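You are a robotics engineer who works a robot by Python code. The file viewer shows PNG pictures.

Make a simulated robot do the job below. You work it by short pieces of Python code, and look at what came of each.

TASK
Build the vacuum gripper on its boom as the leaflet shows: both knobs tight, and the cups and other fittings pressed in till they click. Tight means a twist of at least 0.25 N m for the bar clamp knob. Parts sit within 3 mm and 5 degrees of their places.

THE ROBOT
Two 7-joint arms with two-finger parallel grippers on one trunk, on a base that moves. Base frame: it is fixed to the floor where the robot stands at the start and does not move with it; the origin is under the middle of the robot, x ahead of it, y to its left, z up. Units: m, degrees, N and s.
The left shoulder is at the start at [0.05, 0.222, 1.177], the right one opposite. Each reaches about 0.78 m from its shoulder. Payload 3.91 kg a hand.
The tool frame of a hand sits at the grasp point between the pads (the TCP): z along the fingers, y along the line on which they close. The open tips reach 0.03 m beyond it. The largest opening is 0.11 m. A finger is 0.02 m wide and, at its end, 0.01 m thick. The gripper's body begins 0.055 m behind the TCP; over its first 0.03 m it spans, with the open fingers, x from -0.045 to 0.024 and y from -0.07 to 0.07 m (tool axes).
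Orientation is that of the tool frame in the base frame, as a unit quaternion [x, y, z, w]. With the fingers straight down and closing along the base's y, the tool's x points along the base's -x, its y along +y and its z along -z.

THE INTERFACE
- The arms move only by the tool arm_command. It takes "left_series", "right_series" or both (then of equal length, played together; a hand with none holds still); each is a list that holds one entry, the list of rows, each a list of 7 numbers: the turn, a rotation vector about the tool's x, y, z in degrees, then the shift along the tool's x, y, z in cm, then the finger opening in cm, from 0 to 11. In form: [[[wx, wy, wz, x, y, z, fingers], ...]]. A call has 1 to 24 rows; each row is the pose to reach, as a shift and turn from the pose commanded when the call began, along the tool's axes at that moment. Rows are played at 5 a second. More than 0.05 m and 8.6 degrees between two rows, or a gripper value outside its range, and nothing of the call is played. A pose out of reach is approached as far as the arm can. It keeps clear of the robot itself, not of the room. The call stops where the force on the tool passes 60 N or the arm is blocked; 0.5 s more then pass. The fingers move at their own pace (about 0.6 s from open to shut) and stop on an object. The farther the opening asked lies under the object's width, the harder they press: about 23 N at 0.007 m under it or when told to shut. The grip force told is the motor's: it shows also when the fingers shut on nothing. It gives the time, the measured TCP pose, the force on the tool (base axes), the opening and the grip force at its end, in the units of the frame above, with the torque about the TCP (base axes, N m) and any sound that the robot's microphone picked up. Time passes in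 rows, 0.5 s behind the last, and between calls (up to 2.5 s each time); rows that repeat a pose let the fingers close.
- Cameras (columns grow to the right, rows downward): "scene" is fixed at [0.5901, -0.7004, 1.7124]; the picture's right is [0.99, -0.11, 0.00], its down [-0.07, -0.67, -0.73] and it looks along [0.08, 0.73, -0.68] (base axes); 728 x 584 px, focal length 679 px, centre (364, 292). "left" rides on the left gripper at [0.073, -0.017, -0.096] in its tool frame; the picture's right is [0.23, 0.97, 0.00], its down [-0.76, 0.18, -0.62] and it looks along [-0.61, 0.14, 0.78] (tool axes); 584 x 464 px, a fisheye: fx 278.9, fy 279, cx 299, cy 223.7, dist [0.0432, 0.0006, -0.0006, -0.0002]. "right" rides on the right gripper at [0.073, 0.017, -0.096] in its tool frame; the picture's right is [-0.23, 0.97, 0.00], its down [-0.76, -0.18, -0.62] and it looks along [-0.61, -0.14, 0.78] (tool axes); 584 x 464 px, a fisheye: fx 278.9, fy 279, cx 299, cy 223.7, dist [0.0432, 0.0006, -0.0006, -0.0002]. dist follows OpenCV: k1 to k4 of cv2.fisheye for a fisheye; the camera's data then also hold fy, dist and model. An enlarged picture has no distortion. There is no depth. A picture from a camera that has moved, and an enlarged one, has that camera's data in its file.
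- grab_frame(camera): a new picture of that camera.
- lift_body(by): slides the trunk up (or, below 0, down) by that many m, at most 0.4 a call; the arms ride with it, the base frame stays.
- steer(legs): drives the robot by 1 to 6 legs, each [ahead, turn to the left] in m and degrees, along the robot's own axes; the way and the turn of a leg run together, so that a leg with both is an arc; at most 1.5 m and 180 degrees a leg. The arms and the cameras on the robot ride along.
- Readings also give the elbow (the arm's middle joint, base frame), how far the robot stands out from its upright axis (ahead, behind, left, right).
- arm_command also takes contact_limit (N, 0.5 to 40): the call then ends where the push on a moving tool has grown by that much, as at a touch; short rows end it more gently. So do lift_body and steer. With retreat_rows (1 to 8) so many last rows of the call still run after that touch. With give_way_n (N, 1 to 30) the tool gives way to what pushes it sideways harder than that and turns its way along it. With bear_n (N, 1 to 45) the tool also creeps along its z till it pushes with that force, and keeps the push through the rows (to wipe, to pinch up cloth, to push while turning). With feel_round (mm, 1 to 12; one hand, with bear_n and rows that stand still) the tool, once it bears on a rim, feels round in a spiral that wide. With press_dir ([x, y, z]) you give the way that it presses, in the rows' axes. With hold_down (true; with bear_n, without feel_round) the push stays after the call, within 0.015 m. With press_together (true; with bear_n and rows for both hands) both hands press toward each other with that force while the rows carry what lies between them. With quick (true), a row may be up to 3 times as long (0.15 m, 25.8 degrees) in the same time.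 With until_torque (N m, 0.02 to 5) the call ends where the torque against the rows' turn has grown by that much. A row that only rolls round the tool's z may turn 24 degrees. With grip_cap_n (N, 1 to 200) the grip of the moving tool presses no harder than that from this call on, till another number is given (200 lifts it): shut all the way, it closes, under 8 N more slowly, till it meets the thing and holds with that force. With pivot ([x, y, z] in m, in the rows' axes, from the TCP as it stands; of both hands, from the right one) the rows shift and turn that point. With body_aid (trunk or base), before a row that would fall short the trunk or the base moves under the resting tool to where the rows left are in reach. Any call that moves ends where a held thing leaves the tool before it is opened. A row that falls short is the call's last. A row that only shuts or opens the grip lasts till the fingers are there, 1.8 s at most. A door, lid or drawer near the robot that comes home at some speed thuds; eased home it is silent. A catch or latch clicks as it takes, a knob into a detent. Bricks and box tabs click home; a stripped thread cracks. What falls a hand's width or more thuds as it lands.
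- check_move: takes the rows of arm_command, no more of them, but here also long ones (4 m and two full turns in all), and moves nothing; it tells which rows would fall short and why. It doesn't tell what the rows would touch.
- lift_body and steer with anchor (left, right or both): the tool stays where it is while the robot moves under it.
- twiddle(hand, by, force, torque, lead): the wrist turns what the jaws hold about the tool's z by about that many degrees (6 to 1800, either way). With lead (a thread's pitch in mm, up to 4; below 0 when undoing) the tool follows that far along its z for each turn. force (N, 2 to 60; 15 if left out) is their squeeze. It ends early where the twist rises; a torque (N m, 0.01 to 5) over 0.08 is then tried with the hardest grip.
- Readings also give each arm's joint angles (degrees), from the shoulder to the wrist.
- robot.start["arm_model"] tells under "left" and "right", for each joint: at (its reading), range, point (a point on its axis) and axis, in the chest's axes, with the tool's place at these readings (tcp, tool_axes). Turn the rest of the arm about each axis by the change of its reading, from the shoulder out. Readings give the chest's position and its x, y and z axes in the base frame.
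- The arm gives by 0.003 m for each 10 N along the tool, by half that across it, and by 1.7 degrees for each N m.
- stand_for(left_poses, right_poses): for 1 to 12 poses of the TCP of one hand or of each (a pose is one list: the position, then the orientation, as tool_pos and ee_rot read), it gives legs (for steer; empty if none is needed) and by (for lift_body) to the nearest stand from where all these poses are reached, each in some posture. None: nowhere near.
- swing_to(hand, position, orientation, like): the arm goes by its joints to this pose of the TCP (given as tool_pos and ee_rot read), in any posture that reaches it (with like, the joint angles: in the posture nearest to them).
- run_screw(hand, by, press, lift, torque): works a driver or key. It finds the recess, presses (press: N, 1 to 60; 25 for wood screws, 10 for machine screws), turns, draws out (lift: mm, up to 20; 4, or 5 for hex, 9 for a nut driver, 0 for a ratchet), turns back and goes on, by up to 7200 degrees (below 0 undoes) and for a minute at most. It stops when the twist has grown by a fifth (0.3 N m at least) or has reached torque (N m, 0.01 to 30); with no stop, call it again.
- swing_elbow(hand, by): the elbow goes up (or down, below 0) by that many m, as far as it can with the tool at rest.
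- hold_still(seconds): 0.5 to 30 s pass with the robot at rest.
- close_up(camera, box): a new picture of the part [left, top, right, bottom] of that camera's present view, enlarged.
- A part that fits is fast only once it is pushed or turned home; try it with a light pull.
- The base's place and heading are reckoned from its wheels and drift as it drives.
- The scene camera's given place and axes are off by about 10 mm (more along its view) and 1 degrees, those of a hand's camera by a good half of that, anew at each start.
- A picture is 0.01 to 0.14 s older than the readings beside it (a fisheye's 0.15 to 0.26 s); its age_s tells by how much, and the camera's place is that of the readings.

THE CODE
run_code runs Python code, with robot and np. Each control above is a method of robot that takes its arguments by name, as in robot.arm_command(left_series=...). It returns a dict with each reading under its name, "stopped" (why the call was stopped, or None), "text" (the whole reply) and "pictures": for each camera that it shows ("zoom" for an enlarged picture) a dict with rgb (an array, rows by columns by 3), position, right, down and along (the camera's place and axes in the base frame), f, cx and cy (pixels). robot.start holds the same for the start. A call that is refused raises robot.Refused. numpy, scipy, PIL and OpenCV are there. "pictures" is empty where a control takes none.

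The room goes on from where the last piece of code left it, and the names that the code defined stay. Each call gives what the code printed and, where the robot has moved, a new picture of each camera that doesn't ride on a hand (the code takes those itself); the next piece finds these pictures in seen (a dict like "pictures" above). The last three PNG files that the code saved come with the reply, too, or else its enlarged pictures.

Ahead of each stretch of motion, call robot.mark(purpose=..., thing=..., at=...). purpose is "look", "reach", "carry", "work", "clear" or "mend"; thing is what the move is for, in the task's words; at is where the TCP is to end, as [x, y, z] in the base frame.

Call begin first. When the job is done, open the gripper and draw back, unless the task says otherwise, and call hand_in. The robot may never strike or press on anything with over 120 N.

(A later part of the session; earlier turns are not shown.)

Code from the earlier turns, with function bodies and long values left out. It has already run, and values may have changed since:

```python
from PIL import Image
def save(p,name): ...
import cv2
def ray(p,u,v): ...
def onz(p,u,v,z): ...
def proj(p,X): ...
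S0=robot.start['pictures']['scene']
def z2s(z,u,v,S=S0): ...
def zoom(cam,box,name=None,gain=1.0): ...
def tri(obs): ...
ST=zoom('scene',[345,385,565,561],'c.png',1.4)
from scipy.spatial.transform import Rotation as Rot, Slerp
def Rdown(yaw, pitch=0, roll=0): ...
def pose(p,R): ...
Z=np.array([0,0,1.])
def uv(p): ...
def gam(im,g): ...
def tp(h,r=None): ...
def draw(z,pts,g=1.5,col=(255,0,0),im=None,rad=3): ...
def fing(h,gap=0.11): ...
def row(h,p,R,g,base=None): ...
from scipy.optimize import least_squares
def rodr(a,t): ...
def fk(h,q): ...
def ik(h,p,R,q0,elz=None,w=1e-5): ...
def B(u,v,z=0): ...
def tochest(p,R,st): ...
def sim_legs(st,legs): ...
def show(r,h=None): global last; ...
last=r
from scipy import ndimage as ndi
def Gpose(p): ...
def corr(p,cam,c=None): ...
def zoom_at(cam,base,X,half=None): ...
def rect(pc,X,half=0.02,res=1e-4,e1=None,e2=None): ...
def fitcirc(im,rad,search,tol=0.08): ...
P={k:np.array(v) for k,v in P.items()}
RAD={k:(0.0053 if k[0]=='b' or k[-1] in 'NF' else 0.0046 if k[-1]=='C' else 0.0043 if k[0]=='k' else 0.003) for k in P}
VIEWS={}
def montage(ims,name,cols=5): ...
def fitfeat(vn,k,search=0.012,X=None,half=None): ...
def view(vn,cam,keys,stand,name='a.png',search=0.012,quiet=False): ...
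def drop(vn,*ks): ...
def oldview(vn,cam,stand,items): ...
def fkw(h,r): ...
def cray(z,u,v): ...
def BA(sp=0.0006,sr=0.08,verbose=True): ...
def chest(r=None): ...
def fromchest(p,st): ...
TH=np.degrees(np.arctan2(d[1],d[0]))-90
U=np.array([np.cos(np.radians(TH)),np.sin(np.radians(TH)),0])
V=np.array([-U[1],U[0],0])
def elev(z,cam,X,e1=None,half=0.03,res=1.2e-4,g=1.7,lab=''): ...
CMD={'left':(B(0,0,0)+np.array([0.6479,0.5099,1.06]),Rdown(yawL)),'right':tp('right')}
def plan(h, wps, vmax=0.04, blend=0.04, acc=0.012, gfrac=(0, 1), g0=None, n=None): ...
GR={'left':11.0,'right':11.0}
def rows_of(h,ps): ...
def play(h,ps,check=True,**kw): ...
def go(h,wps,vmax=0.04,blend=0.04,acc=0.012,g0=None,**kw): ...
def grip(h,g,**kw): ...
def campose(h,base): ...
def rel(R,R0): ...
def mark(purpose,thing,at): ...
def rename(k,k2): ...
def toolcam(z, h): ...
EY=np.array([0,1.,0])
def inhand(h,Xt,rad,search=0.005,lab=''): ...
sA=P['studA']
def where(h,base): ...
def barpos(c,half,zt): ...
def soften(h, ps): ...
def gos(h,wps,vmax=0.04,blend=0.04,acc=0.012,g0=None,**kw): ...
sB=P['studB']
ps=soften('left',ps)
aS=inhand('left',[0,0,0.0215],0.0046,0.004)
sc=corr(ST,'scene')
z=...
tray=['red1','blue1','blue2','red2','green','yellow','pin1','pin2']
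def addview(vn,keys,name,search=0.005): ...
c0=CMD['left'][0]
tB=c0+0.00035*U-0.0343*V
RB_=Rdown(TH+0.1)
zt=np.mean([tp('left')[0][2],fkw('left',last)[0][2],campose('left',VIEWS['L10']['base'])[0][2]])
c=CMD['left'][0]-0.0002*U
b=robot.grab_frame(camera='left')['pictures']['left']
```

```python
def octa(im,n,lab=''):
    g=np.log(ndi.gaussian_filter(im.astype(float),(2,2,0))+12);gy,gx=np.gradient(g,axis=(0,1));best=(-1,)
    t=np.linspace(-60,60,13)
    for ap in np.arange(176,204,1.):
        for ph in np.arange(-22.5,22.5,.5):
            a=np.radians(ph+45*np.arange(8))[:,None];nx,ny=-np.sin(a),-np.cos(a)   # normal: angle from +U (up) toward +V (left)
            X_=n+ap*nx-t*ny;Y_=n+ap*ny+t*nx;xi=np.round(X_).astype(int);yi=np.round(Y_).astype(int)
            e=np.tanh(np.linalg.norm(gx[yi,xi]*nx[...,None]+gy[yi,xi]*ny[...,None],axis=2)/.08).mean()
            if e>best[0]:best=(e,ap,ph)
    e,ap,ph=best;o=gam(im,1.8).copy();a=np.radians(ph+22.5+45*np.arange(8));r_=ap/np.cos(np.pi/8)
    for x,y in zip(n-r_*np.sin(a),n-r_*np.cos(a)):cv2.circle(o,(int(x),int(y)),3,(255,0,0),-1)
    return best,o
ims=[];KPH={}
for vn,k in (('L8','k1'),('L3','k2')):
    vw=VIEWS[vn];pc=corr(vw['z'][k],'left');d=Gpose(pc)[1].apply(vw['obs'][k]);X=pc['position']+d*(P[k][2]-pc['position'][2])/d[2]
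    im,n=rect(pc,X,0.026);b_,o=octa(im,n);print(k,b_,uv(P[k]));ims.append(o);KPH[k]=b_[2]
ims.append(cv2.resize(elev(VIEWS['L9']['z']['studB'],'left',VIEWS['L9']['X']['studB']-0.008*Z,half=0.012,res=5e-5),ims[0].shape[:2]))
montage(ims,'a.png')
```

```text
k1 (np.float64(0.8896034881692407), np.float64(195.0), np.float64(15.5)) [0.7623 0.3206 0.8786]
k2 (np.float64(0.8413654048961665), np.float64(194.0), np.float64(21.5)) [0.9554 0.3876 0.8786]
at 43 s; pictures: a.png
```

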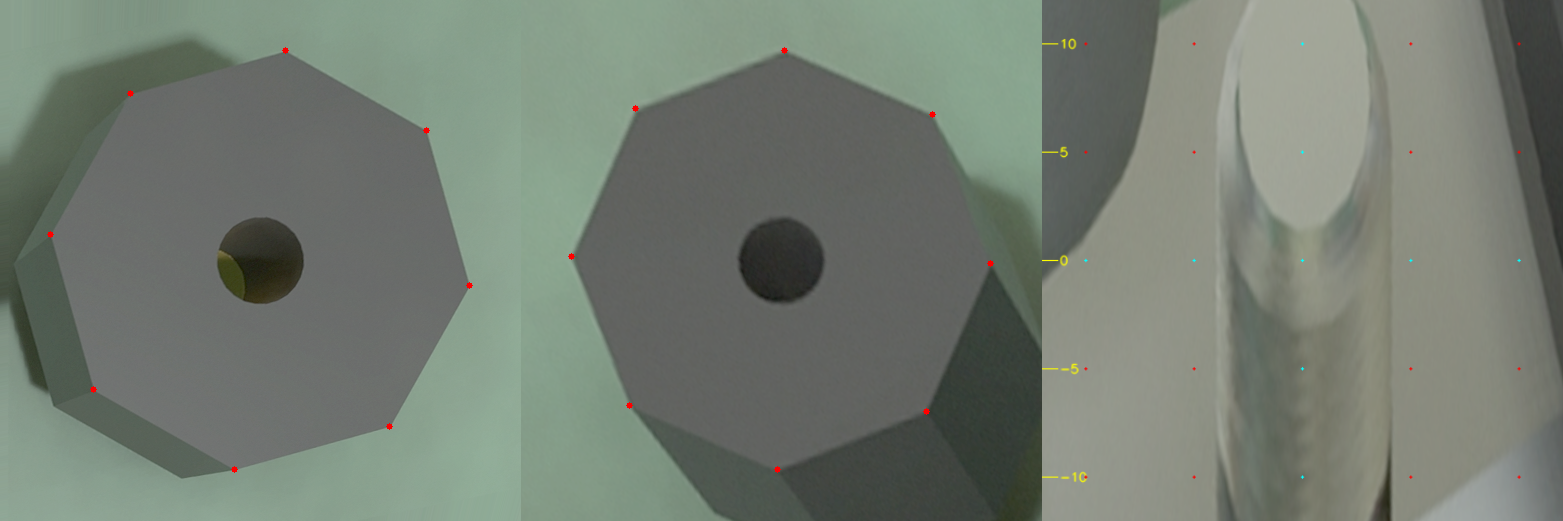

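```python
zt_=toolcam(zoom('left',[262,160,332,230]),'left')
im,n=rect(zt_,np.array([0.004,0,0.015]),0.009,2.5e-5,EY,np.array([0,0,1.]))
prof=im[:,n-100:n+100].astype(float).mean((1,2));seg=prof[n-200:n+240];seg=seg-ndi.gaussian_filter1d(seg,40)
F=np.abs(np.fft.rfft(seg*np.hanning(len(seg)),16384));fr=np.fft.rfftfreq(16384,0.025);i=F[fr>0.25].argmax();print('pitch mm',1/fr[fr>0.25][i])
Image.fromarray(gam(im,1.2)).save('e.png')
CMD['left']=(CMD['left'][0]-0.001*V,CMD['left'][1])
c0=CMD['left'][0].copy()
mark('clear','short bar',c0+0.05*Z)
play('left',[(c0+0.003*Z,RB_,3.6),(c0+0.0035*Z,RB_,5.0)],check=False)
gk=P['k1']+0.015*Z;RK=Rdown(TH+KPH['k1'])
mark('reach','knob',gk)
ps=soften('left',plan('left',[(c0+0.055*Z,RB_,5.4),(B(0.725,0.19,1.075),RK,5.6),(gk+0.10*Z,RK,5.6),(gk+0.03*Z,RK,5.6)],vmax=0.047,blend=0.06,acc=0.014))
print(len(ps));print(np.array([uv(p[0]) for p in ps]))
play('left',ps)
view('L11','left',['k1','k2'],2,'a.png',0.004);where('left',VIEWS['L11']['base']);save(VIEWS['L11']['base'],'b.png')
print(barpos(sB,0.072,1.0018),uv(sB));Image.open('e.png').save('e2.png')
```

```text
pitch mm 1.248780487804878
{'t': 43.9, 'stopped': None, 'left_tool_pos': [0.6894, 0.0134, 1.0227], 'left_ee_rot': [-0.183, 0.983, 0.0, 0.0], 'left_wrist_force': [0.5, 0.2, -0.3], 'left_ft_torque': [0.03, -0.02, -0.01], 'left_finger_gap': 0.0496, 'left_grasp_force': 0.2, 'left_joint angles': [91.2, 1.4, -84.8, 63.7, 88.8, -95.2, 98.3], 'robot x, y, heading': [0.2171, 0.1797, -15.1], 'chest position': [0.2164, 0.1759, 1.1777]}
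left joints allow a turn about the tool's z of: [270.0, -70.0]
20
[[ 0.6473 -0.2353  1.0346]
 [ 0.6477 -0.2332  1.0597]
 [ 0.6527 -0.2056  1.0727]
 [ 0.6609 -0.1606  1.0729]
 [ 0.6691 -0.1156  1.0732]
 [ 0.6774 -0.0706  1.0735]
 [ 0.6856 -0.0256  1.0737]
 [ 0.6938  0.0194  1.074 ]
 [ 0.702   0.0643  1.0743]
 [ 0.7103  0.1093  1.0745]
 [ 0.7186  0.1539  1.0736]
 [ 0.7278  0.1961  1.0646]
 [ 0.738   0.2355  1.0466]
 [ 0.7488  0.2732  1.0231]
 [ 0.7586  0.3078  0.9977]
 [ 0.7622  0.3204  0.9643]
 [ 0.7623  0.3206  0.9372]
 [ 0.7623  0.3206  0.927 ]
 [ 0.7623  0.3206  0.924 ]
 [ 0.7623  0.3206  0.9236]]
{'t': 48.0, 'stopped': None, 'left_tool_pos': [0.5958, 0.5732, 0.9252], 'left_ee_rot': [-0.313, 0.95, -0.001, -0.002], 'left_wrist_force': [0.3, -0.2, -0.1], 'left_ft_torque': [-0.03, -0.01, -0.04], 'left_finger_gap': 0.0555, 'left_grasp_force': 0.0, 'left_joint angles': [82.6, 106.2, -96.8, 116.3, 85.8, -76.7, 62.0], 'robot x, y, heading': [0.2171, 0.1797, -15.1], 'chest position': [0.2156, 0.1772, 1.1763]}
left joints allow a turn about the tool's z of: [230.0, -110.0]
k1 duv mm [-0.7  0.1]; k2 duv mm [-3.9  0. ]; 
cmd [0.7623 0.3206 0.9236] | cam [-0.1  0.7  0.1] [-0.11  0.14 -0.08] | fk [-0.1  1.3  0.5] [-0.12  0.13  0.02] | read [-0.6  0.8  1.6] [-0.18  0.18 -0.04]

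(array([ 0.6472, -0.2361,  1.0018]), np.float64(-0.06271081180725346)) [ 0.6471 -0.236   1.0127]
at 48 s; pictures: scene, b.png, c.png, e2.png
```

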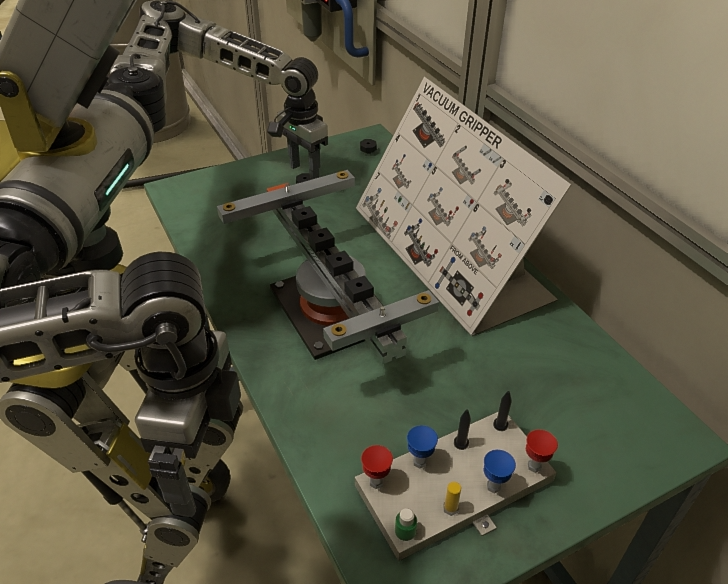

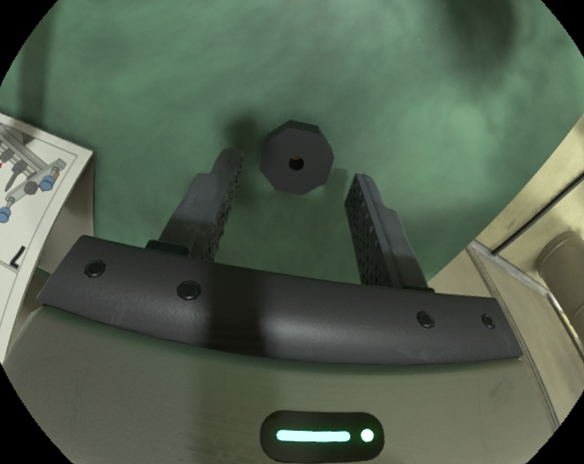

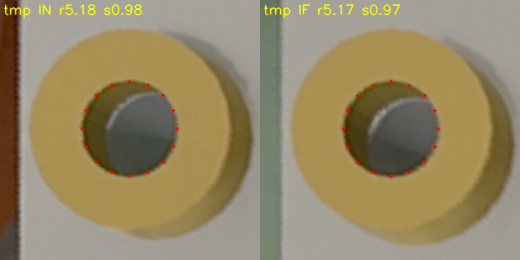

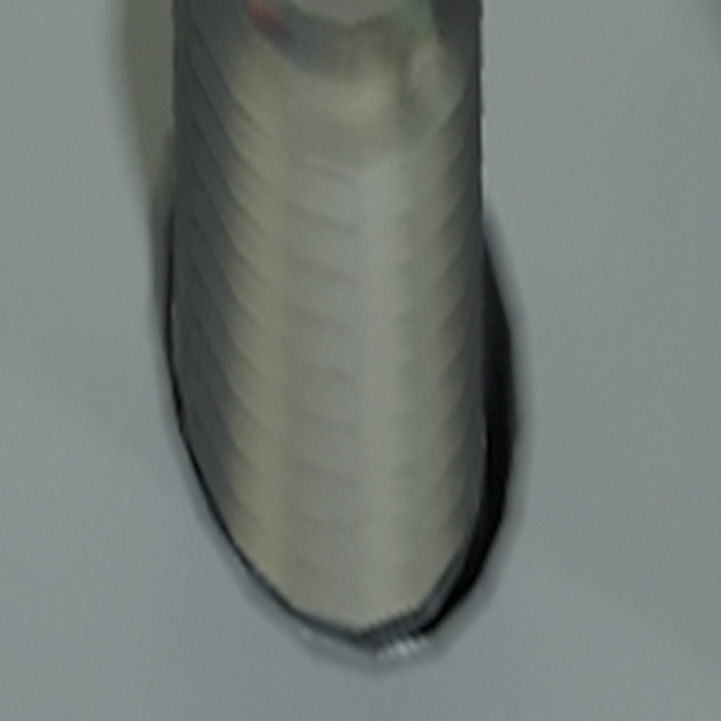

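```python
drop('L11','k2')
CMD['left']=(CMD['left'][0]+B(0.0006,0.0006,0.0004),CMD['left'][1])
go('left',[(gk,RK,5.2)],acc=0.008)
grip('left',0)
aK=inhand('left',[0,0,0.015],0.0042,0.004);print(aK[:2])
assert np.linalg.norm(aK[0][:2])<0.002 and abs(last['left_finger_gap']-0.0388)<0.002
mark('carry','knob',sA+0.035*Z)
tK=sA-RK.apply([aK[0][0],aK[0][1],0])
gos('left',[(gk+0.04*Z,RK,0),(B(0.715,0.24,1.075),RK,0),(tK+0.062*Z,RK,0),(tK+0.042*Z,RK,0)],blend=0.05)
for k,c_,s_ in (('AN',sA,-0.112),('AF',sA,0.112),('BN',sB,-0.072),('BF',sB,0.072)):
    P[k]=np.array([c_[0],c_[1],1.0018])+s_*U;RAD[k]=0.0052
view('L12','left',['b1','b2'],2,'a.png',0.004);where('left',VIEWS['L12']['base']);save(VIEWS['L12']['base'],'b.png')
aK=inhand('left',[0,0,0.015],0.0042,0.004);print(aK[:2])
z=zoom_at('scene',S0,sA);Image.fromarray(elev(z,'scene',sA,half=0.035,res=1e-4,g=2.2)).save('c.png')
```

```text
{'t': 49.0, 'stopped': None, 'left_tool_pos': [0.5958, 0.5726, 0.894], 'left_ee_rot': [-0.313, 0.95, -0.001, -0.002], 'left_wrist_force': [0.6, -0.1, -0.3], 'left_ft_torque': [-0.01, 0.02, 0.01], 'left_finger_gap': 0.0526, 'left_grasp_force': 0.0, 'left_joint angles': [79.8, 104.2, -100.6, 114.9, 83.6, -70.5, 63.0], 'robot x, y, heading': [0.2171, 0.1797, -15.1], 'chest position': [0.2156, 0.1773, 1.1763]}
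left joints allow a turn about the tool's z of: [230.0, -110.0]
{'t': 50.1, 'stopped': None, 'left_tool_pos': [0.5956, 0.5726, 0.8942], 'left_ee_rot': [-0.313, 0.95, -0.001, -0.002], 'left_wrist_force': [0.6, -0.8, 0.0], 'left_ft_torque': [-0.04, 0.0, 0.0], 'left_finger_gap': 0.0381, 'left_grasp_force': 23.1, 'left_joint angles': [79.8, 104.3, -100.5, 114.9, 83.6, -70.5, 63.0], 'robot x, y, heading': [0.2171, 0.1797, -15.1], 'chest position': [0.2156, 0.1773, 1.1763]}
left joints allow a turn about the tool's z of: [230.0, -110.0]
(array([-0.0021,  0.0004,  0.015 ]), np.float64(0.004311443825594496))
Traceback (most recent call last):
  File "code39", line 7, in <module>
    assert np.linalg.norm(aK[0][:2])<0.002 and abs(last['left_finger_gap']-0.0388)<0.002
           ^^^^^^^^^^^^^^^^^^^^^^^^^^^^^^^^^^^^^^^^^^^^^^^^^^^^^^^^^^^^^^^^^^^^^^^^^^^^^
AssertionError
at 50 s; pictures: scene, 309_zoom.png
```

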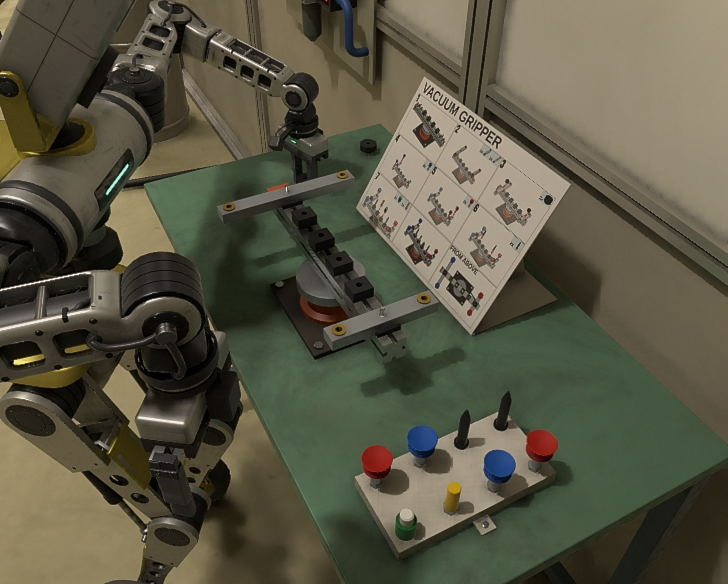

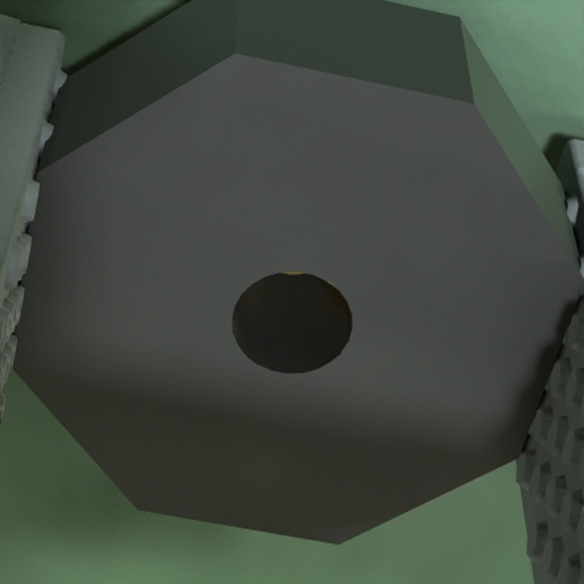

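```python
def edgefit(z,model,x0,sig,rng=(14,6,3),g=1.8):
    # model(x)-> (points Nx3, tangents Nx3); fits x to image edges
    G_=np.log(ndi.gaussian_filter(z['rgb'].astype(float),(1.2,1.2,0))+12);gy,gx=np.gradient(G_,axis=(0,1));x=np.array(x0,float);Hh,Ww=G_.shape[:2]
    for rg in rng:
        X,T=model(x);q=proj(z,X);t=proj(z,X+1e-4*T)-q;t/=np.linalg.norm(t,axis=1)[:,None];nn=np.stack([-t[:,1],t[:,0]],1)
        s_=np.arange(-rg,rg+.01,.25);QX=q[:,:1]+nn[:,:1]*s_;QY=q[:,1:]+nn[:,1:]*s_
        e=np.sqrt(sum((sum(ndi.map_coordinates(gx[...,c],[QY+j*t[:,1:],QX+j*t[:,:1]],order=1)*nn[:,:1]+ndi.map_coordinates(gy[...,c],[QY+j*t[:,1:],QX+j*t[:,:1]],order=1)*nn[:,1:] for j in(-2,0,2))/3)**2 for c in range(3)))
        j=(e*(1-.3*(s_/rg)**2)).argmax(1);ii=np.arange(len(q));tg=np.stack([QX[ii,j],QY[ii,j]],1)
        w=np.tanh(e[ii,j]/.04)*((j>0)&(j<len(s_)-1))*(q[:,0]>3)*(q[:,0]<Ww-3)*(q[:,1]>3)*(q[:,1]<Hh-3)
        so=least_squares(lambda y:np.r_[w*((proj(z,model(y)[0])-tg)*nn).sum(1),(y-x0)/np.array(sig)],x,loss='cauchy',f_scale=max(.8,rg/5),x_scale=sig);x=so.x
    return x,draw(z,model(x)[0],g,rad=1),np.median(np.abs(so.fun[:len(q)]))
def knobmodel(x):
    R=Rot.from_rotvec(np.radians([x[3],x[4],0]))*Rot.from_euler('z',x[5],degrees=True);a=np.radians(22.5+45*np.arange(9));C=0.021*np.stack([np.cos(a),np.sin(a),0*a],1);X=[];T=[]
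    for i in range(8):
        for t in np.linspace(.12,.88,7):X.append(C[i]+t*(C[i+1]-C[i]));T.append((C[i+1]-C[i])/0.016)
    for a in np.linspace(0,2*np.pi,16,endpoint=False):X.append(0.0042*np.array([np.cos(a),np.sin(a),0]));T.append([-np.sin(a),np.cos(a),0])
    return R.apply(X)+x[:3],R.apply(T)
def knobinhand(x0,name='a.png'):
    z=toolcam(zoom('left',[225,125,365,265]),'left')
    x,im,e=edgefit(z,knobmodel,x0,[.005,.005,.005,10,10,10]);Image.fromarray(im).save(name);print('knob in tool mm',np.round(1000*x[:3],2),'deg',np.round(x[3:],2),'px',round(e,2));return x
xk=knobinhand([-0.001,0.0002,0.0135,0,0,0])
zoom('scene',[245,120,365,216],'b.png',1.8);
```

```text
knob in tool mm [-1.    0.2  13.23] deg [ 0.25 -0.18 -0.15] px 0.18
at 50 s; pictures: a.png, b.png
```

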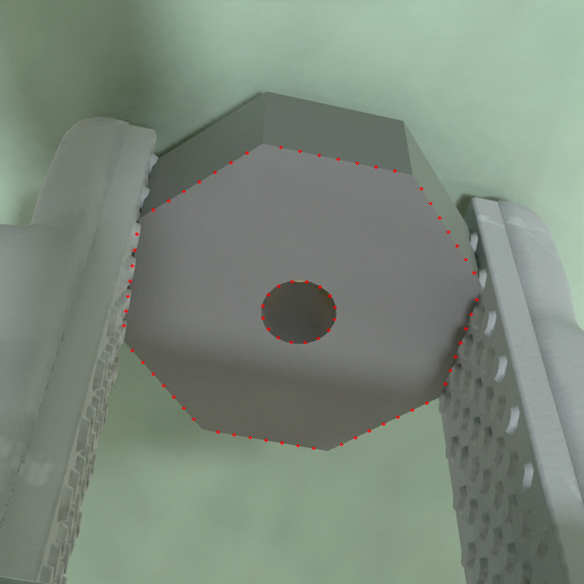

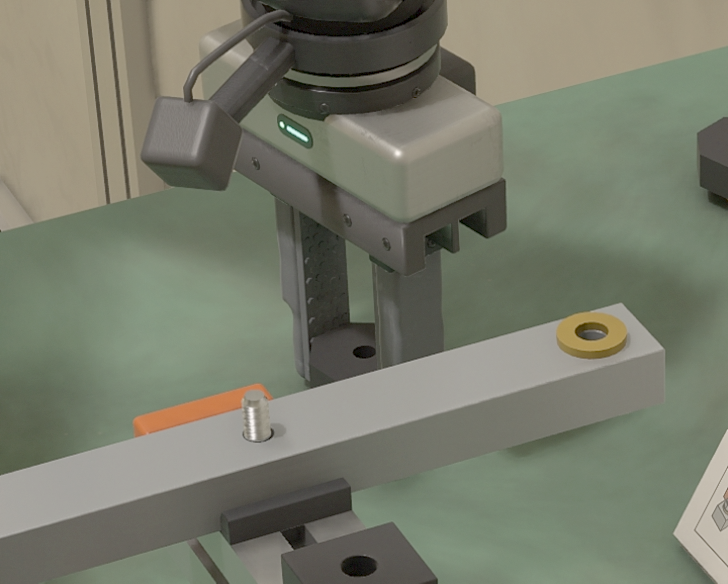

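```python
mark('carry','knob',sA+0.033*Z)
tK=sA-RK.apply([xk[0],xk[1],0])
gos('left',[(gk+0.06*Z,RK,0),(B(0.725,0.26,1.075),RK,0),(tK+0.064*Z,RK,0),(tK+0.041*Z,RK,0)],blend=0.05)
for k,c_,s_ in (('AN',sA,-0.112),('AF',sA,0.112),('BN',sB,-0.072),('BF',sB,0.072)):
    P[k]=np.array([c_[0],c_[1],1.0018])+s_*U;RAD[k]=0.0052
view('L12','left',['b1','b2','b3'],2,'a.png',0.004);where('left',VIEWS['L12']['base']);save(VIEWS['L12']['base'],'b.png')
xk=knobinhand(xk)
z=zoom_at('scene',S0,sA);Image.fromarray(elev(z,'scene',sA,half=0.04,res=1e-4,g=2.2)).save('c.png')
```

```text
{'t': 53.0, 'stopped': None, 'left_tool_pos': [0.5596, 0.3484, 1.0533], 'left_ee_rot': [-0.313, 0.95, -0.001, -0.002], 'left_wrist_force': [0.8, 0.6, 0.2], 'left_ft_torque': [-0.01, 0.02, 0.0], 'left_finger_gap': 0.0381, 'left_grasp_force': 23.3, 'left_joint angles': [92.3, 73.8, -75.5, 137.8, 103.1, -100.6, 116.8], 'robot x, y, heading': [0.2171, 0.1797, -15.1], 'chest position': [0.2152, 0.1775, 1.1784]}
left joints allow a turn about the tool's z of: [290.0, -50.0]
b1 duv mm [-0.4  2. ]; b2 duv mm [-0.4  2.9]; b3 duv mm [-0.2  3.7]; 
cmd [0.6462 0.124  1.0537] | cam [-0.5  0.2 -0.4] [-0.09  0.09 -0.03] | fk [-0.3  1.4  1.4] [-0.07  0.11 -0.05] | read [ 1.1  0.7 -0.4] [-0.18  0.18 -0.04]
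knob in tool mm [-1.11  0.24 13.43] deg [ 0.12 -0.24 -0.12] px 0.26
at 53 s; pictures: scene, b.png, a.png, c.png
```

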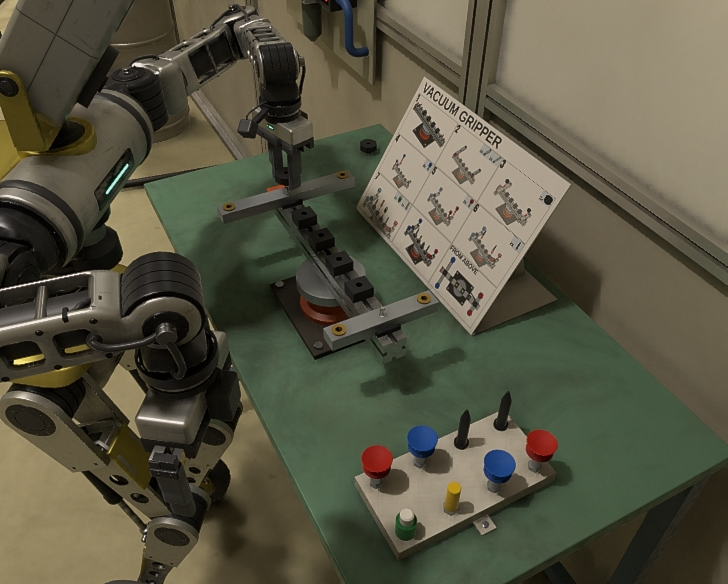

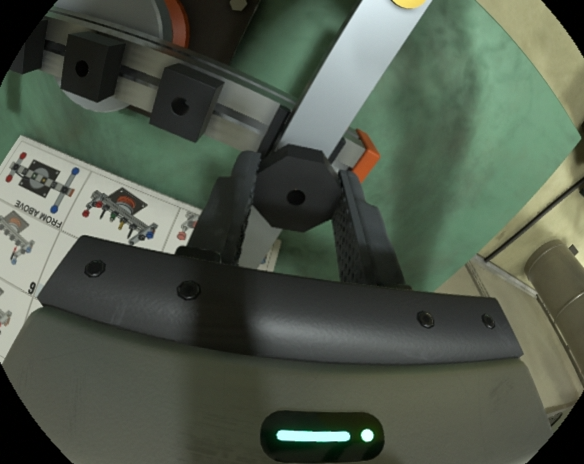

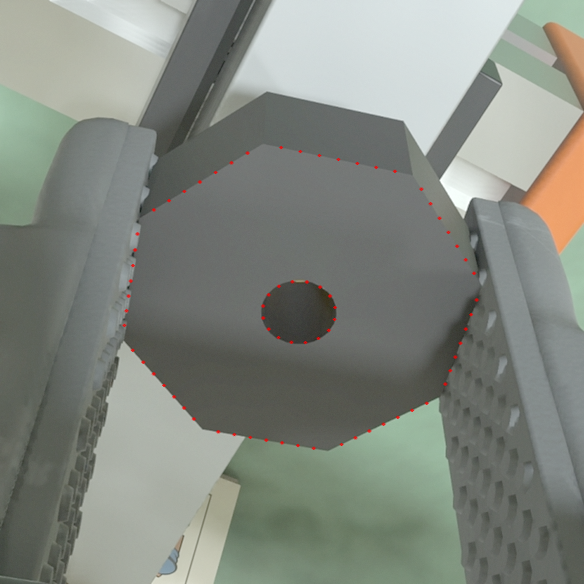

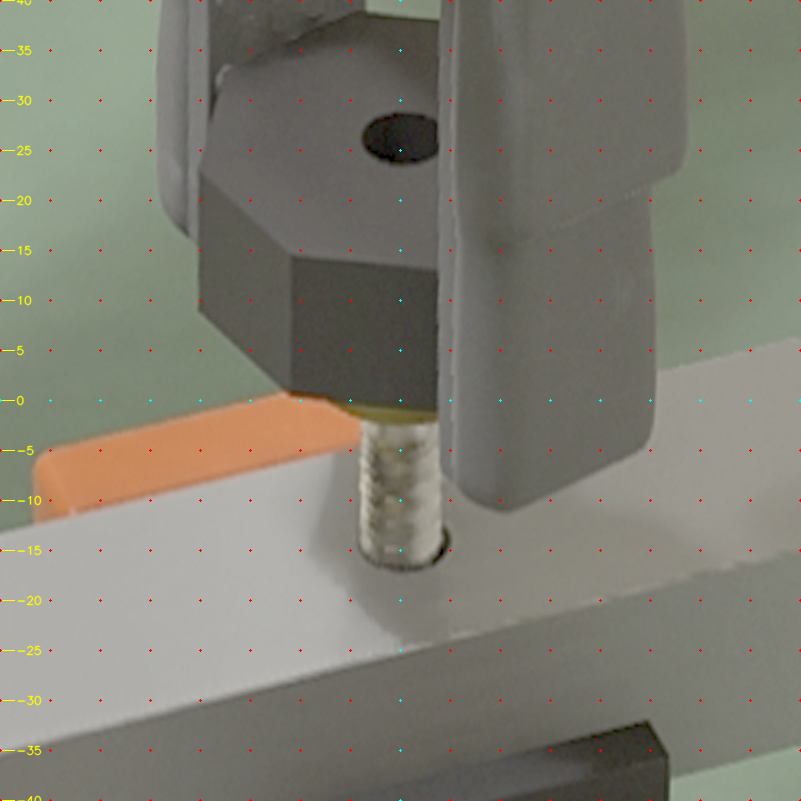

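```python
VIEWS['L12']['obs']={}
CMD['left']=(CMD['left'][0]+B(-0.0002,-0.0014,0),RK)
ps=[(tK+z*Z,RK,0) for z in (0.040,0.038,0.036,0.034,0.032,0.030,0.028,0.026,0.024)]
r=play('left',ps,contact_limit=5)
view('L13','left',['b1','b2','b3'],2,'a.png',0.004);where('left',VIEWS['L13']['base'])
xk=knobinhand(xk)
z=zoom_at('scene',S0,sA);Image.fromarray(elev(z,'scene',sA,half=0.04,res=1e-4,g=2.2)).save('c.png')
```

```text
{'t': 55.5, 'stopped': "stopped in row 9 (left hand): the force on the tool changed by as much as was asked; the commanded pose now lies on the row's line, as far along as the tool got", 'left_tool_pos': [0.559, 0.3485, 1.0409], 'left_ee_rot': [-0.313, 0.95, -0.001, -0.002], 'left_wrist_force': [-0.5, -0.5, 0.7], 'left_ft_torque': [0.06, -0.04, -0.04], 'left_finger_gap': 0.0381, 'left_grasp_force': 22.7, 'left_joint angles': [90.2, 74.5, -76.6, 138.6, 100.5, -98.9, 116.5], 'robot x, y, heading': [0.2171, 0.1797, -15.1], 'chest position': [0.2152, 0.1774, 1.1783]}
left joints allow a turn about the tool's z of: [290.0, -50.0]
stopped in row 9 (left hand): the force on the tool changed by as much as was asked; the commanded pose now lies on the row's line, as far along as the tool got
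b1 duv mm [1.8 1.5]; b2 duv mm [2.  0.9]; 
cmd [0.6468 0.1249 1.0409] | cam [ 0.2  0.8 -0.8] [ 0.03 -0.11  0.09] | fk [-1.1  1.3  0.4] [ 0.15 -0.01  0.07] | read [0. 0. 0.] [0. 0. 0.]
knob in tool mm [-1.05  0.2  13.41] deg [ 0.02 -0.12 -0.16] px 0.25
at 55 s; pictures: scene, a.png, c.png
```

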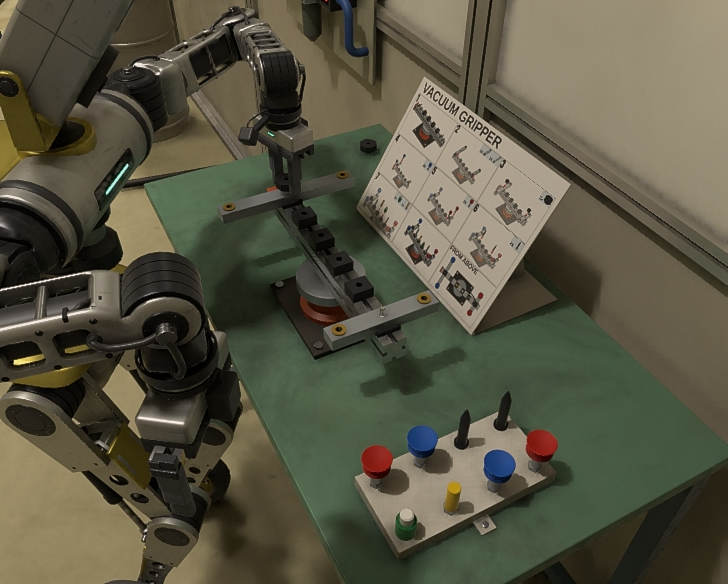

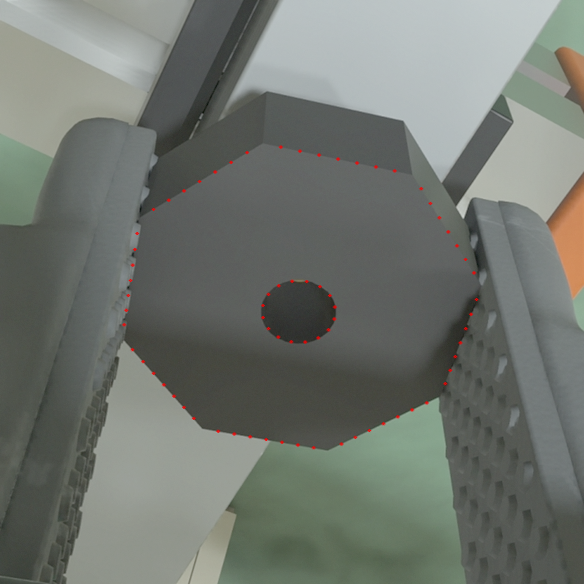

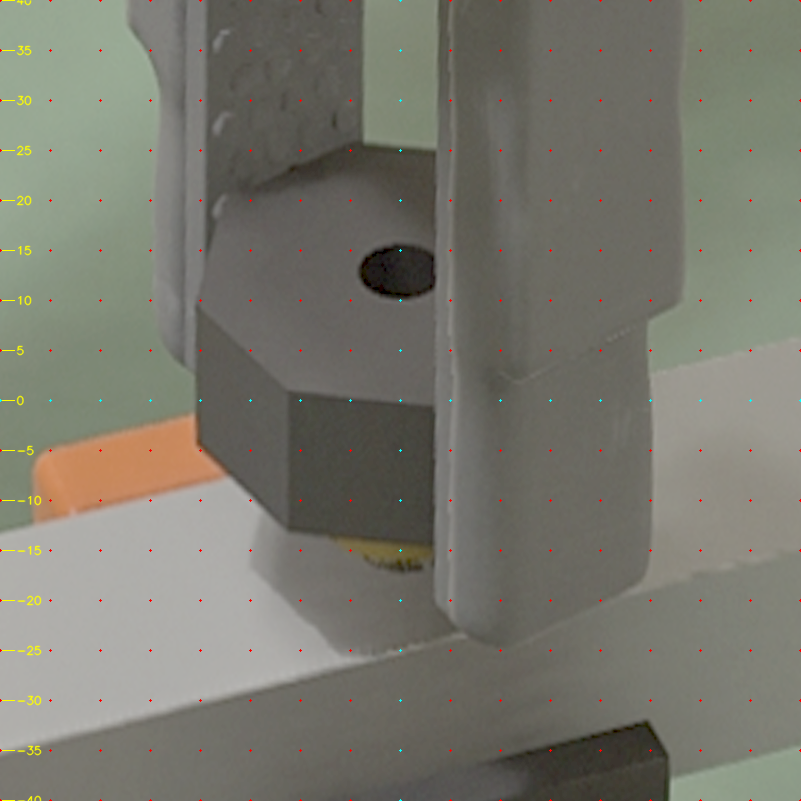

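```python
VIEWS['L13']['obs']={}
mark('work','knob',sA+0.023*Z)
r=robot.arm_command(left_series=[[[0,0,0,0,0,0,4.4],[0,0,0,-0.19,0.02,0,4.6]]]);show(r,'left')
r=robot.twiddle(hand='left',by=1800,force=15,torque=0.45,lead=1.25);show(r,'left');CMD['left']=tp('left')
save(robot.grab_frame(camera='left')['pictures']['left'],'b.png')
z=zoom_at('scene',S0,sA);Image.fromarray(elev(z,'scene',sA,half=0.04,res=1e-4,g=2.2)).save('c.png')
```

```text
{'t': 56.6, 'stopped': None, 'left_tool_pos': [0.5596, 0.3501, 1.0401], 'left_ee_rot': [-0.313, 0.95, -0.001, -0.002], 'left_wrist_force': [0.2, 0.0, -0.7], 'left_ft_torque': [-0.01, 0.03, -0.01], 'left_finger_gap': 0.0469, 'left_grasp_force': 0.0, 'left_joint angles': [90.1, 74.7, -76.6, 138.3, 100.4, -98.9, 116.0], 'robot x, y, heading': [0.2171, 0.1797, -15.1], 'chest position': [0.2152, 0.1774, 1.1783]}
left joints allow a turn about the tool's z of: [290.0, -50.0]
{'t': 118.0, 'stopped': 'the twist at the wrist rose to the torque asked for', 'left_tool_pos': [0.5586, 0.3487, 1.0337], 'left_ee_rot': [0.904, 0.428, 0.0, -0.001], 'left_wrist_force': [-0.7, -1.0, -0.3], 'left_ft_torque': [0.0, 0.01, 0.01], 'left_finger_gap': 0.0584, 'left_grasp_force': 0.1, 'left_joint angles': [53.3, 66.8, -37.0, 138.8, 94.8, -112.4, -47.8], 'robot x, y, heading': [0.2171, 0.1798, -15.1], 'chest position': [0.2152, 0.1775, 1.1783]}
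fingers rolled: 1468.0
strokes: 11
stopped: the twist at the wrist rose to the torque asked for
at 118 s; pictures: scene, b.png, c.png
```

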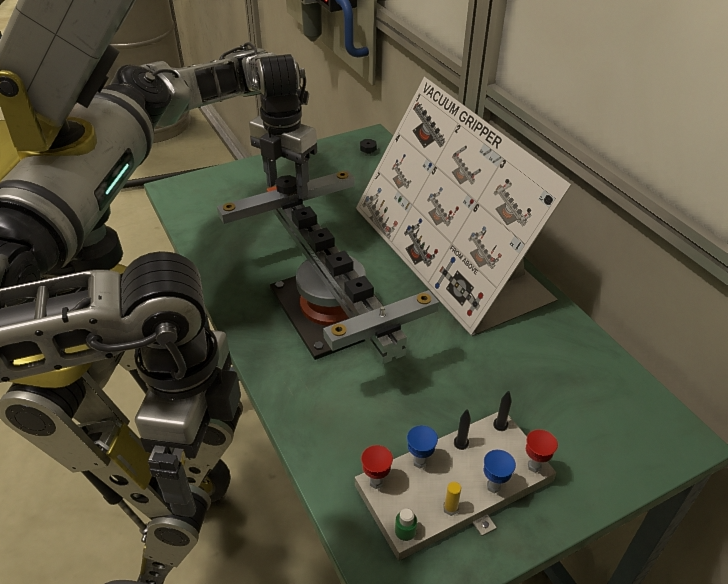

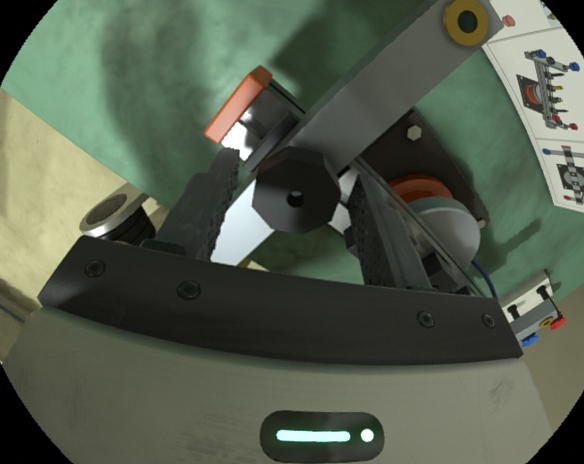

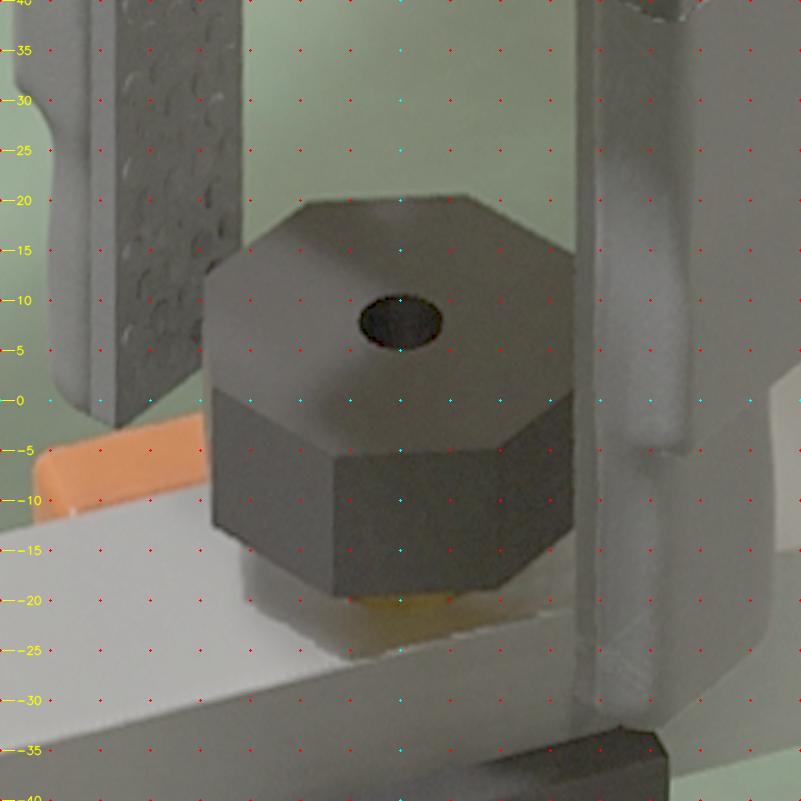

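```python
sc0=corr(S0,'scene')
print('wall foot',[uv(onz(sc0,*c_,0)) for c_ in [(186,85),(238,157)]],'table back',uv(onz(sc0,381,124,0.8565)),uv(onz(sc0,728,446,0.8565)))
def avgpose(h):
    b=robot.grab_frame(camera=h)['pictures'][h];L=[tp(h),fkw(h,last),campose(h,b)]
    return np.mean([l[0] for l in L],0),Rot.concatenate([l[1] for l in L]).mean()
CMD['left']=avgpose('left');GR['left']=5.8;c0,Rc=CMD['left'];print(uv(c0),Rc.apply(Z))
gk=P['k2']+0.015*Z;RK=Rdown(TH+KPH['k2']-45)
ps=soften('left',plan('left',[(c0+0.04*Z,Rc,5.8),(B(0.76,0.26,1.06),Rdown(-75),5.6),(gk+0.08*Z-0.01*U,Rdown(-10),5.6),(gk+0.025*Z,RK,5.6)],vmax=0.04,blend=0.06,acc=0.014))
print(len(ps));print(np.array([uv(p[0]) for p in ps]))
print(robot.check_move(left_series=[rows_of('left',(ps+[(gk,RK,5.2)])[-24:])])['text'])
```

```text
wall foot [array([1.0604, 2.7065, 0.    ]), array([1.0598, 1.8731, 0.    ])] table back [1.0455 0.4886 0.8565] [ 1.0433 -0.591   0.8565]
[0.6467 0.1253 1.0341] [ 0.      0.0008 -1.    ]
22
[[0.6467 0.1253 1.0475]
 [0.6489 0.1279 1.0689]
 [0.6628 0.1444 1.0721]
 [0.6787 0.1634 1.0701]
 [0.6947 0.1823 1.0681]
 [0.7106 0.2013 1.0662]
 [0.7266 0.2203 1.0642]
 [0.7428 0.2391 1.0619]
 [0.7606 0.2569 1.0573]
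 [0.7802 0.2733 1.0502]
 [0.8016 0.2886 1.0406]
 [0.8234 0.3037 1.0304]
 [0.8452 0.3187 1.0202]
 [0.8671 0.3337 1.0101]
 [0.8889 0.3487 0.9999]
 [0.9107 0.3637 0.9897]
 [0.9324 0.3787 0.9794]
 [0.9477 0.3871 0.9571]
 [0.953  0.3876 0.9317]
 [0.9548 0.3876 0.9219]
 [0.9553 0.3876 0.919 ]
 [0.9554 0.3876 0.9186]]
every row is in reach
at 118 s; pictures: scene
```

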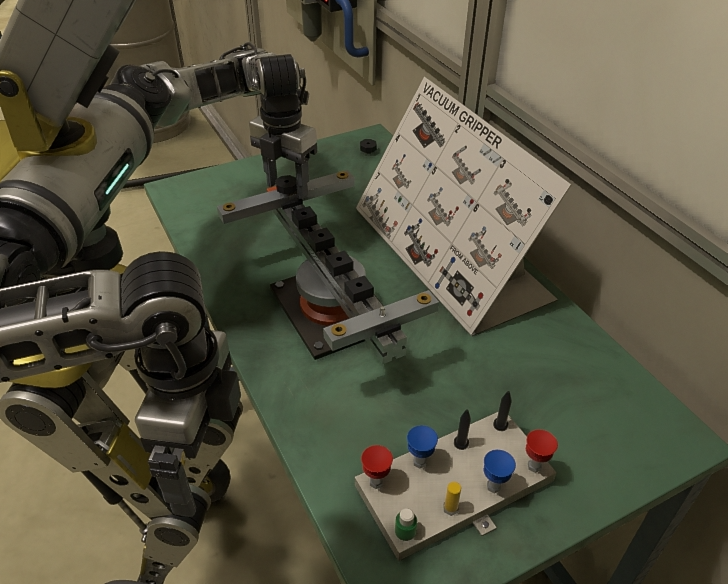

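```python
mark('reach','knob',gk)
play('left',ps,check=False)
def settle(h):
    global last
    last=robot.hold_still(seconds=0.5)
settle('left')
view('L14','left',['k2'],2,'a.png',0.006);where('left',VIEWS['L14']['base']);save(VIEWS['L14']['base'],'b.png')
def knobmodel(x,rc=0.02125):
    R=Rot.from_rotvec(np.radians([x[3],x[4],0]))*Rot.from_euler('z',x[5],degrees=True);a=np.radians(22.5+45*np.arange(9));C=rc*np.stack([np.cos(a),np.sin(a),0*a],1);X=[];T=[]
    for i in range(8):
        for t in np.linspace(.12,.88,7):X.append(C[i]+t*(C[i+1]-C[i]));T.append((C[i+1]-C[i])/0.016)
    for a in np.linspace(0,2*np.pi,16,endpoint=False):X.append(0.00425*np.array([np.cos(a),np.sin(a),0]));T.append([-np.sin(a),np.cos(a),0])
    return R.apply(X)+x[:3],R.apply(T)
a=inhand('left',[0,0,0.040],0.0042,0.005);print(a[:2])
xk=knobinhand([*a[0],0,0,0])
```

```text
{'t': 122.5, 'stopped': None, 'left_tool_pos': [0.7512, 0.7054, 0.918], 'left_ee_rot': [0.018, 1.0, -0.001, 0.001], 'left_wrist_force': [-0.4, 0.4, -0.1], 'left_ft_torque': [-0.01, -0.02, 0.01], 'left_finger_gap': 0.0554, 'left_grasp_force': 0.1, 'left_joint angles': [55.2, 75.4, -55.5, 51.6, 83.3, -85.2, -13.1], 'robot x, y, heading': [0.2171, 0.1798, -15.1], 'chest position': [0.2153, 0.1775, 1.1781]}
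left joints allow a turn about the tool's z of: [160.0, -180.0]
k2 duv mm [0.9 0.1]; 
cmd [0.9554 0.3876 0.9186] | cam [-0.6  0.3 -0. ] [-0.13 -0.07  0.39] | fk [-0.9  1.8  1.1] [-0.13 -0.17  0.37] | read [-1.2  1.5 -0.2] [-0.12 -0.11  0.43]
(array([-0.0014,  0.0005,  0.04  ]), np.float64(0.004311002478318429))
knob in tool mm [-1.28  0.48 39.7 ] deg [-0.12  0.11  0.16] px 0.06
at 123 s; pictures: scene, b.png, a.png
```

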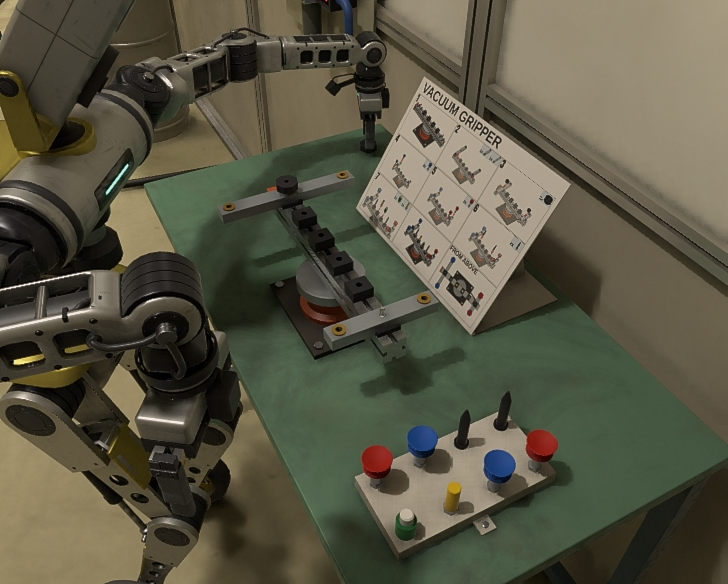

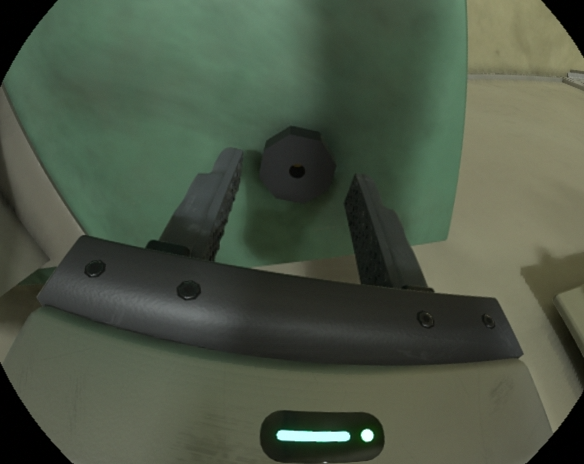

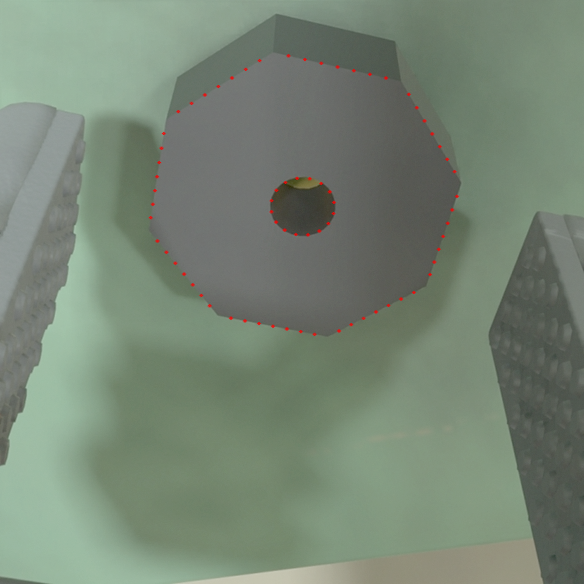

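```python
c0,Rc=CMD['left'];Rc=Rot.from_rotvec(np.radians([-0.05,-0.05,0.4]))*Rc
CMD['left']=(P['k2']-Rc.apply([xk[0],xk[1]-0.00025,xk[2]]),Rc);RK=Rdown(TH+KPH['k2']-45+0.25)
go('left',[(gk,RK,5.2)],acc=0.008)
grip('left',0)
xk=knobinhand([0,0.0002,0.015,0,0,0])
assert np.linalg.norm(xk[:2])<0.002 and abs(last['left_finger_gap']-0.0385)<0.002
mark('carry','knob',sB+0.028*Z)
tK=sB-RK.apply([xk[0],xk[1],0])
ps=soften('left',plan('left',[(gk+0.05*Z,RK,0),(B(0.75,0.26,1.078),RK,0),(B(0.705,0.10,1.08),RK,0),(tK+0.064*Z,RK,0),(tK+0.042*Z,RK,0)],vmax=0.048,blend=0.06,acc=0.016))
print(len(ps));print(np.array([uv(p[0]) for p in ps]))
play('left',ps);settle('left')
view('L15','left',['b4','b3','BN'],2,'d.png',0.004);where('left',VIEWS['L15']['base'])
xk=knobinhand(xk)
z=zoom_at('scene',S0,sB);Image.fromarray(elev(z,'scene',sB,half=0.04,res=1e-4,g=2.2)).save('c.png')
```

```text
{'t': 124.0, 'stopped': None, 'left_tool_pos': [0.753, 0.706, 0.8929], 'left_ee_rot': [0.023, 1.0, -0.001, 0.001], 'left_wrist_force': [0.3, 0.1, 0.3], 'left_ft_torque': [-0.04, 0.02, 0.02], 'left_finger_gap': 0.0521, 'left_grasp_force': 0.0, 'left_joint angles': [52.7, 73.6, -55.8, 49.2, 83.9, -82.1, -14.6], 'robot x, y, heading': [0.2171, 0.1797, -15.1], 'chest position': [0.2153, 0.1774, 1.1781]}
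left joints allow a turn about the tool's z of: [150.0, -180.0]
{'t': 125.0, 'stopped': None, 'left_tool_pos': [0.7534, 0.7058, 0.8927], 'left_ee_rot': [0.023, 1.0, 0.002, 0.0], 'left_wrist_force': [0.7, 0.8, 0.6], 'left_ft_torque': [-0.01, 0.03, 0.03], 'left_finger_gap': 0.0382, 'left_grasp_force': 22.6, 'left_joint angles': [52.7, 73.5, -55.8, 49.4, 83.6, -82.1, -14.4], 'robot x, y, heading': [0.2171, 0.1797, -15.1], 'chest position': [0.2152, 0.1774, 1.1781]}
left joints allow a turn about the tool's z of: [150.0, -180.0]
knob in tool mm [-0.2   0.38 14.94] deg [ 0.41 -0.09  0.13] px 0.17
22
[[ 0.9554  0.3876  0.9094]
 [ 0.9516  0.3853  0.9385]
 [ 0.9219  0.3668  0.9655]
 [ 0.8866  0.3448  0.9886]
 [ 0.8512  0.3229  1.0117]
 [ 0.8159  0.301   1.0348]
 [ 0.7813  0.2783  1.0573]
 [ 0.754   0.2479  1.0724]
 [ 0.7355  0.2081  1.0786]
 [ 0.7225  0.1623  1.0792]
 [ 0.7104  0.1164  1.0796]
 [ 0.7002  0.07    1.0796]
 [ 0.6917  0.0232  1.0792]
 [ 0.6836 -0.0236  1.0788]
 [ 0.6755 -0.0705  1.0783]
 [ 0.6674 -0.1174  1.0779]
 [ 0.6592 -0.1643  1.0774]
 [ 0.6511 -0.2111  1.077 ]
 [ 0.6469 -0.2358  1.07  ]
 [ 0.6468 -0.2362  1.0585]
 [ 0.6468 -0.2363  1.0552]
 [ 0.6468 -0.2363  1.0547]]
{'t': 129.6, 'stopped': None, 'left_tool_pos': [0.6869, 0.0119, 1.055], 'left_ee_rot': [0.023, 1.0, 0.002, 0.0], 'left_wrist_force': [-0.5, 0.2, 0.2], 'left_ft_torque': [-0.01, 0.01, 0.0], 'left_finger_gap': 0.0382, 'left_grasp_force': 23.2, 'left_joint angles': [94.5, 0.6, -82.8, 62.7, 90.6, -98.5, 74.8], 'robot x, y, heading': [0.2171, 0.1797, -15.1], 'chest position': [0.2154, 0.1775, 1.1762]}
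left joints allow a turn about the tool's z of: [240.0, -90.0]
b4 duv mm [0.6 1.9]; b3 duv mm [0.4 2.4]; BN duv mm [0.2 1.5]; 
cmd [ 0.6468 -0.2363  1.0547] | cam [-2.5  2.2  0.3] [ 0.15 -0.14 -0.41] | fk [-1.7  2.7  0.2] [ 0.02 -0.1  -0.3 ] | read [-1.2  1.3  0.2] [ 0.11 -0.   -0.39]
knob in tool mm [ 0.01  0.34 14.35] deg [ 0.55  0.59 -0.02] px 0.29
at 130 s; pictures: scene, d.png, a.png, c.png
```

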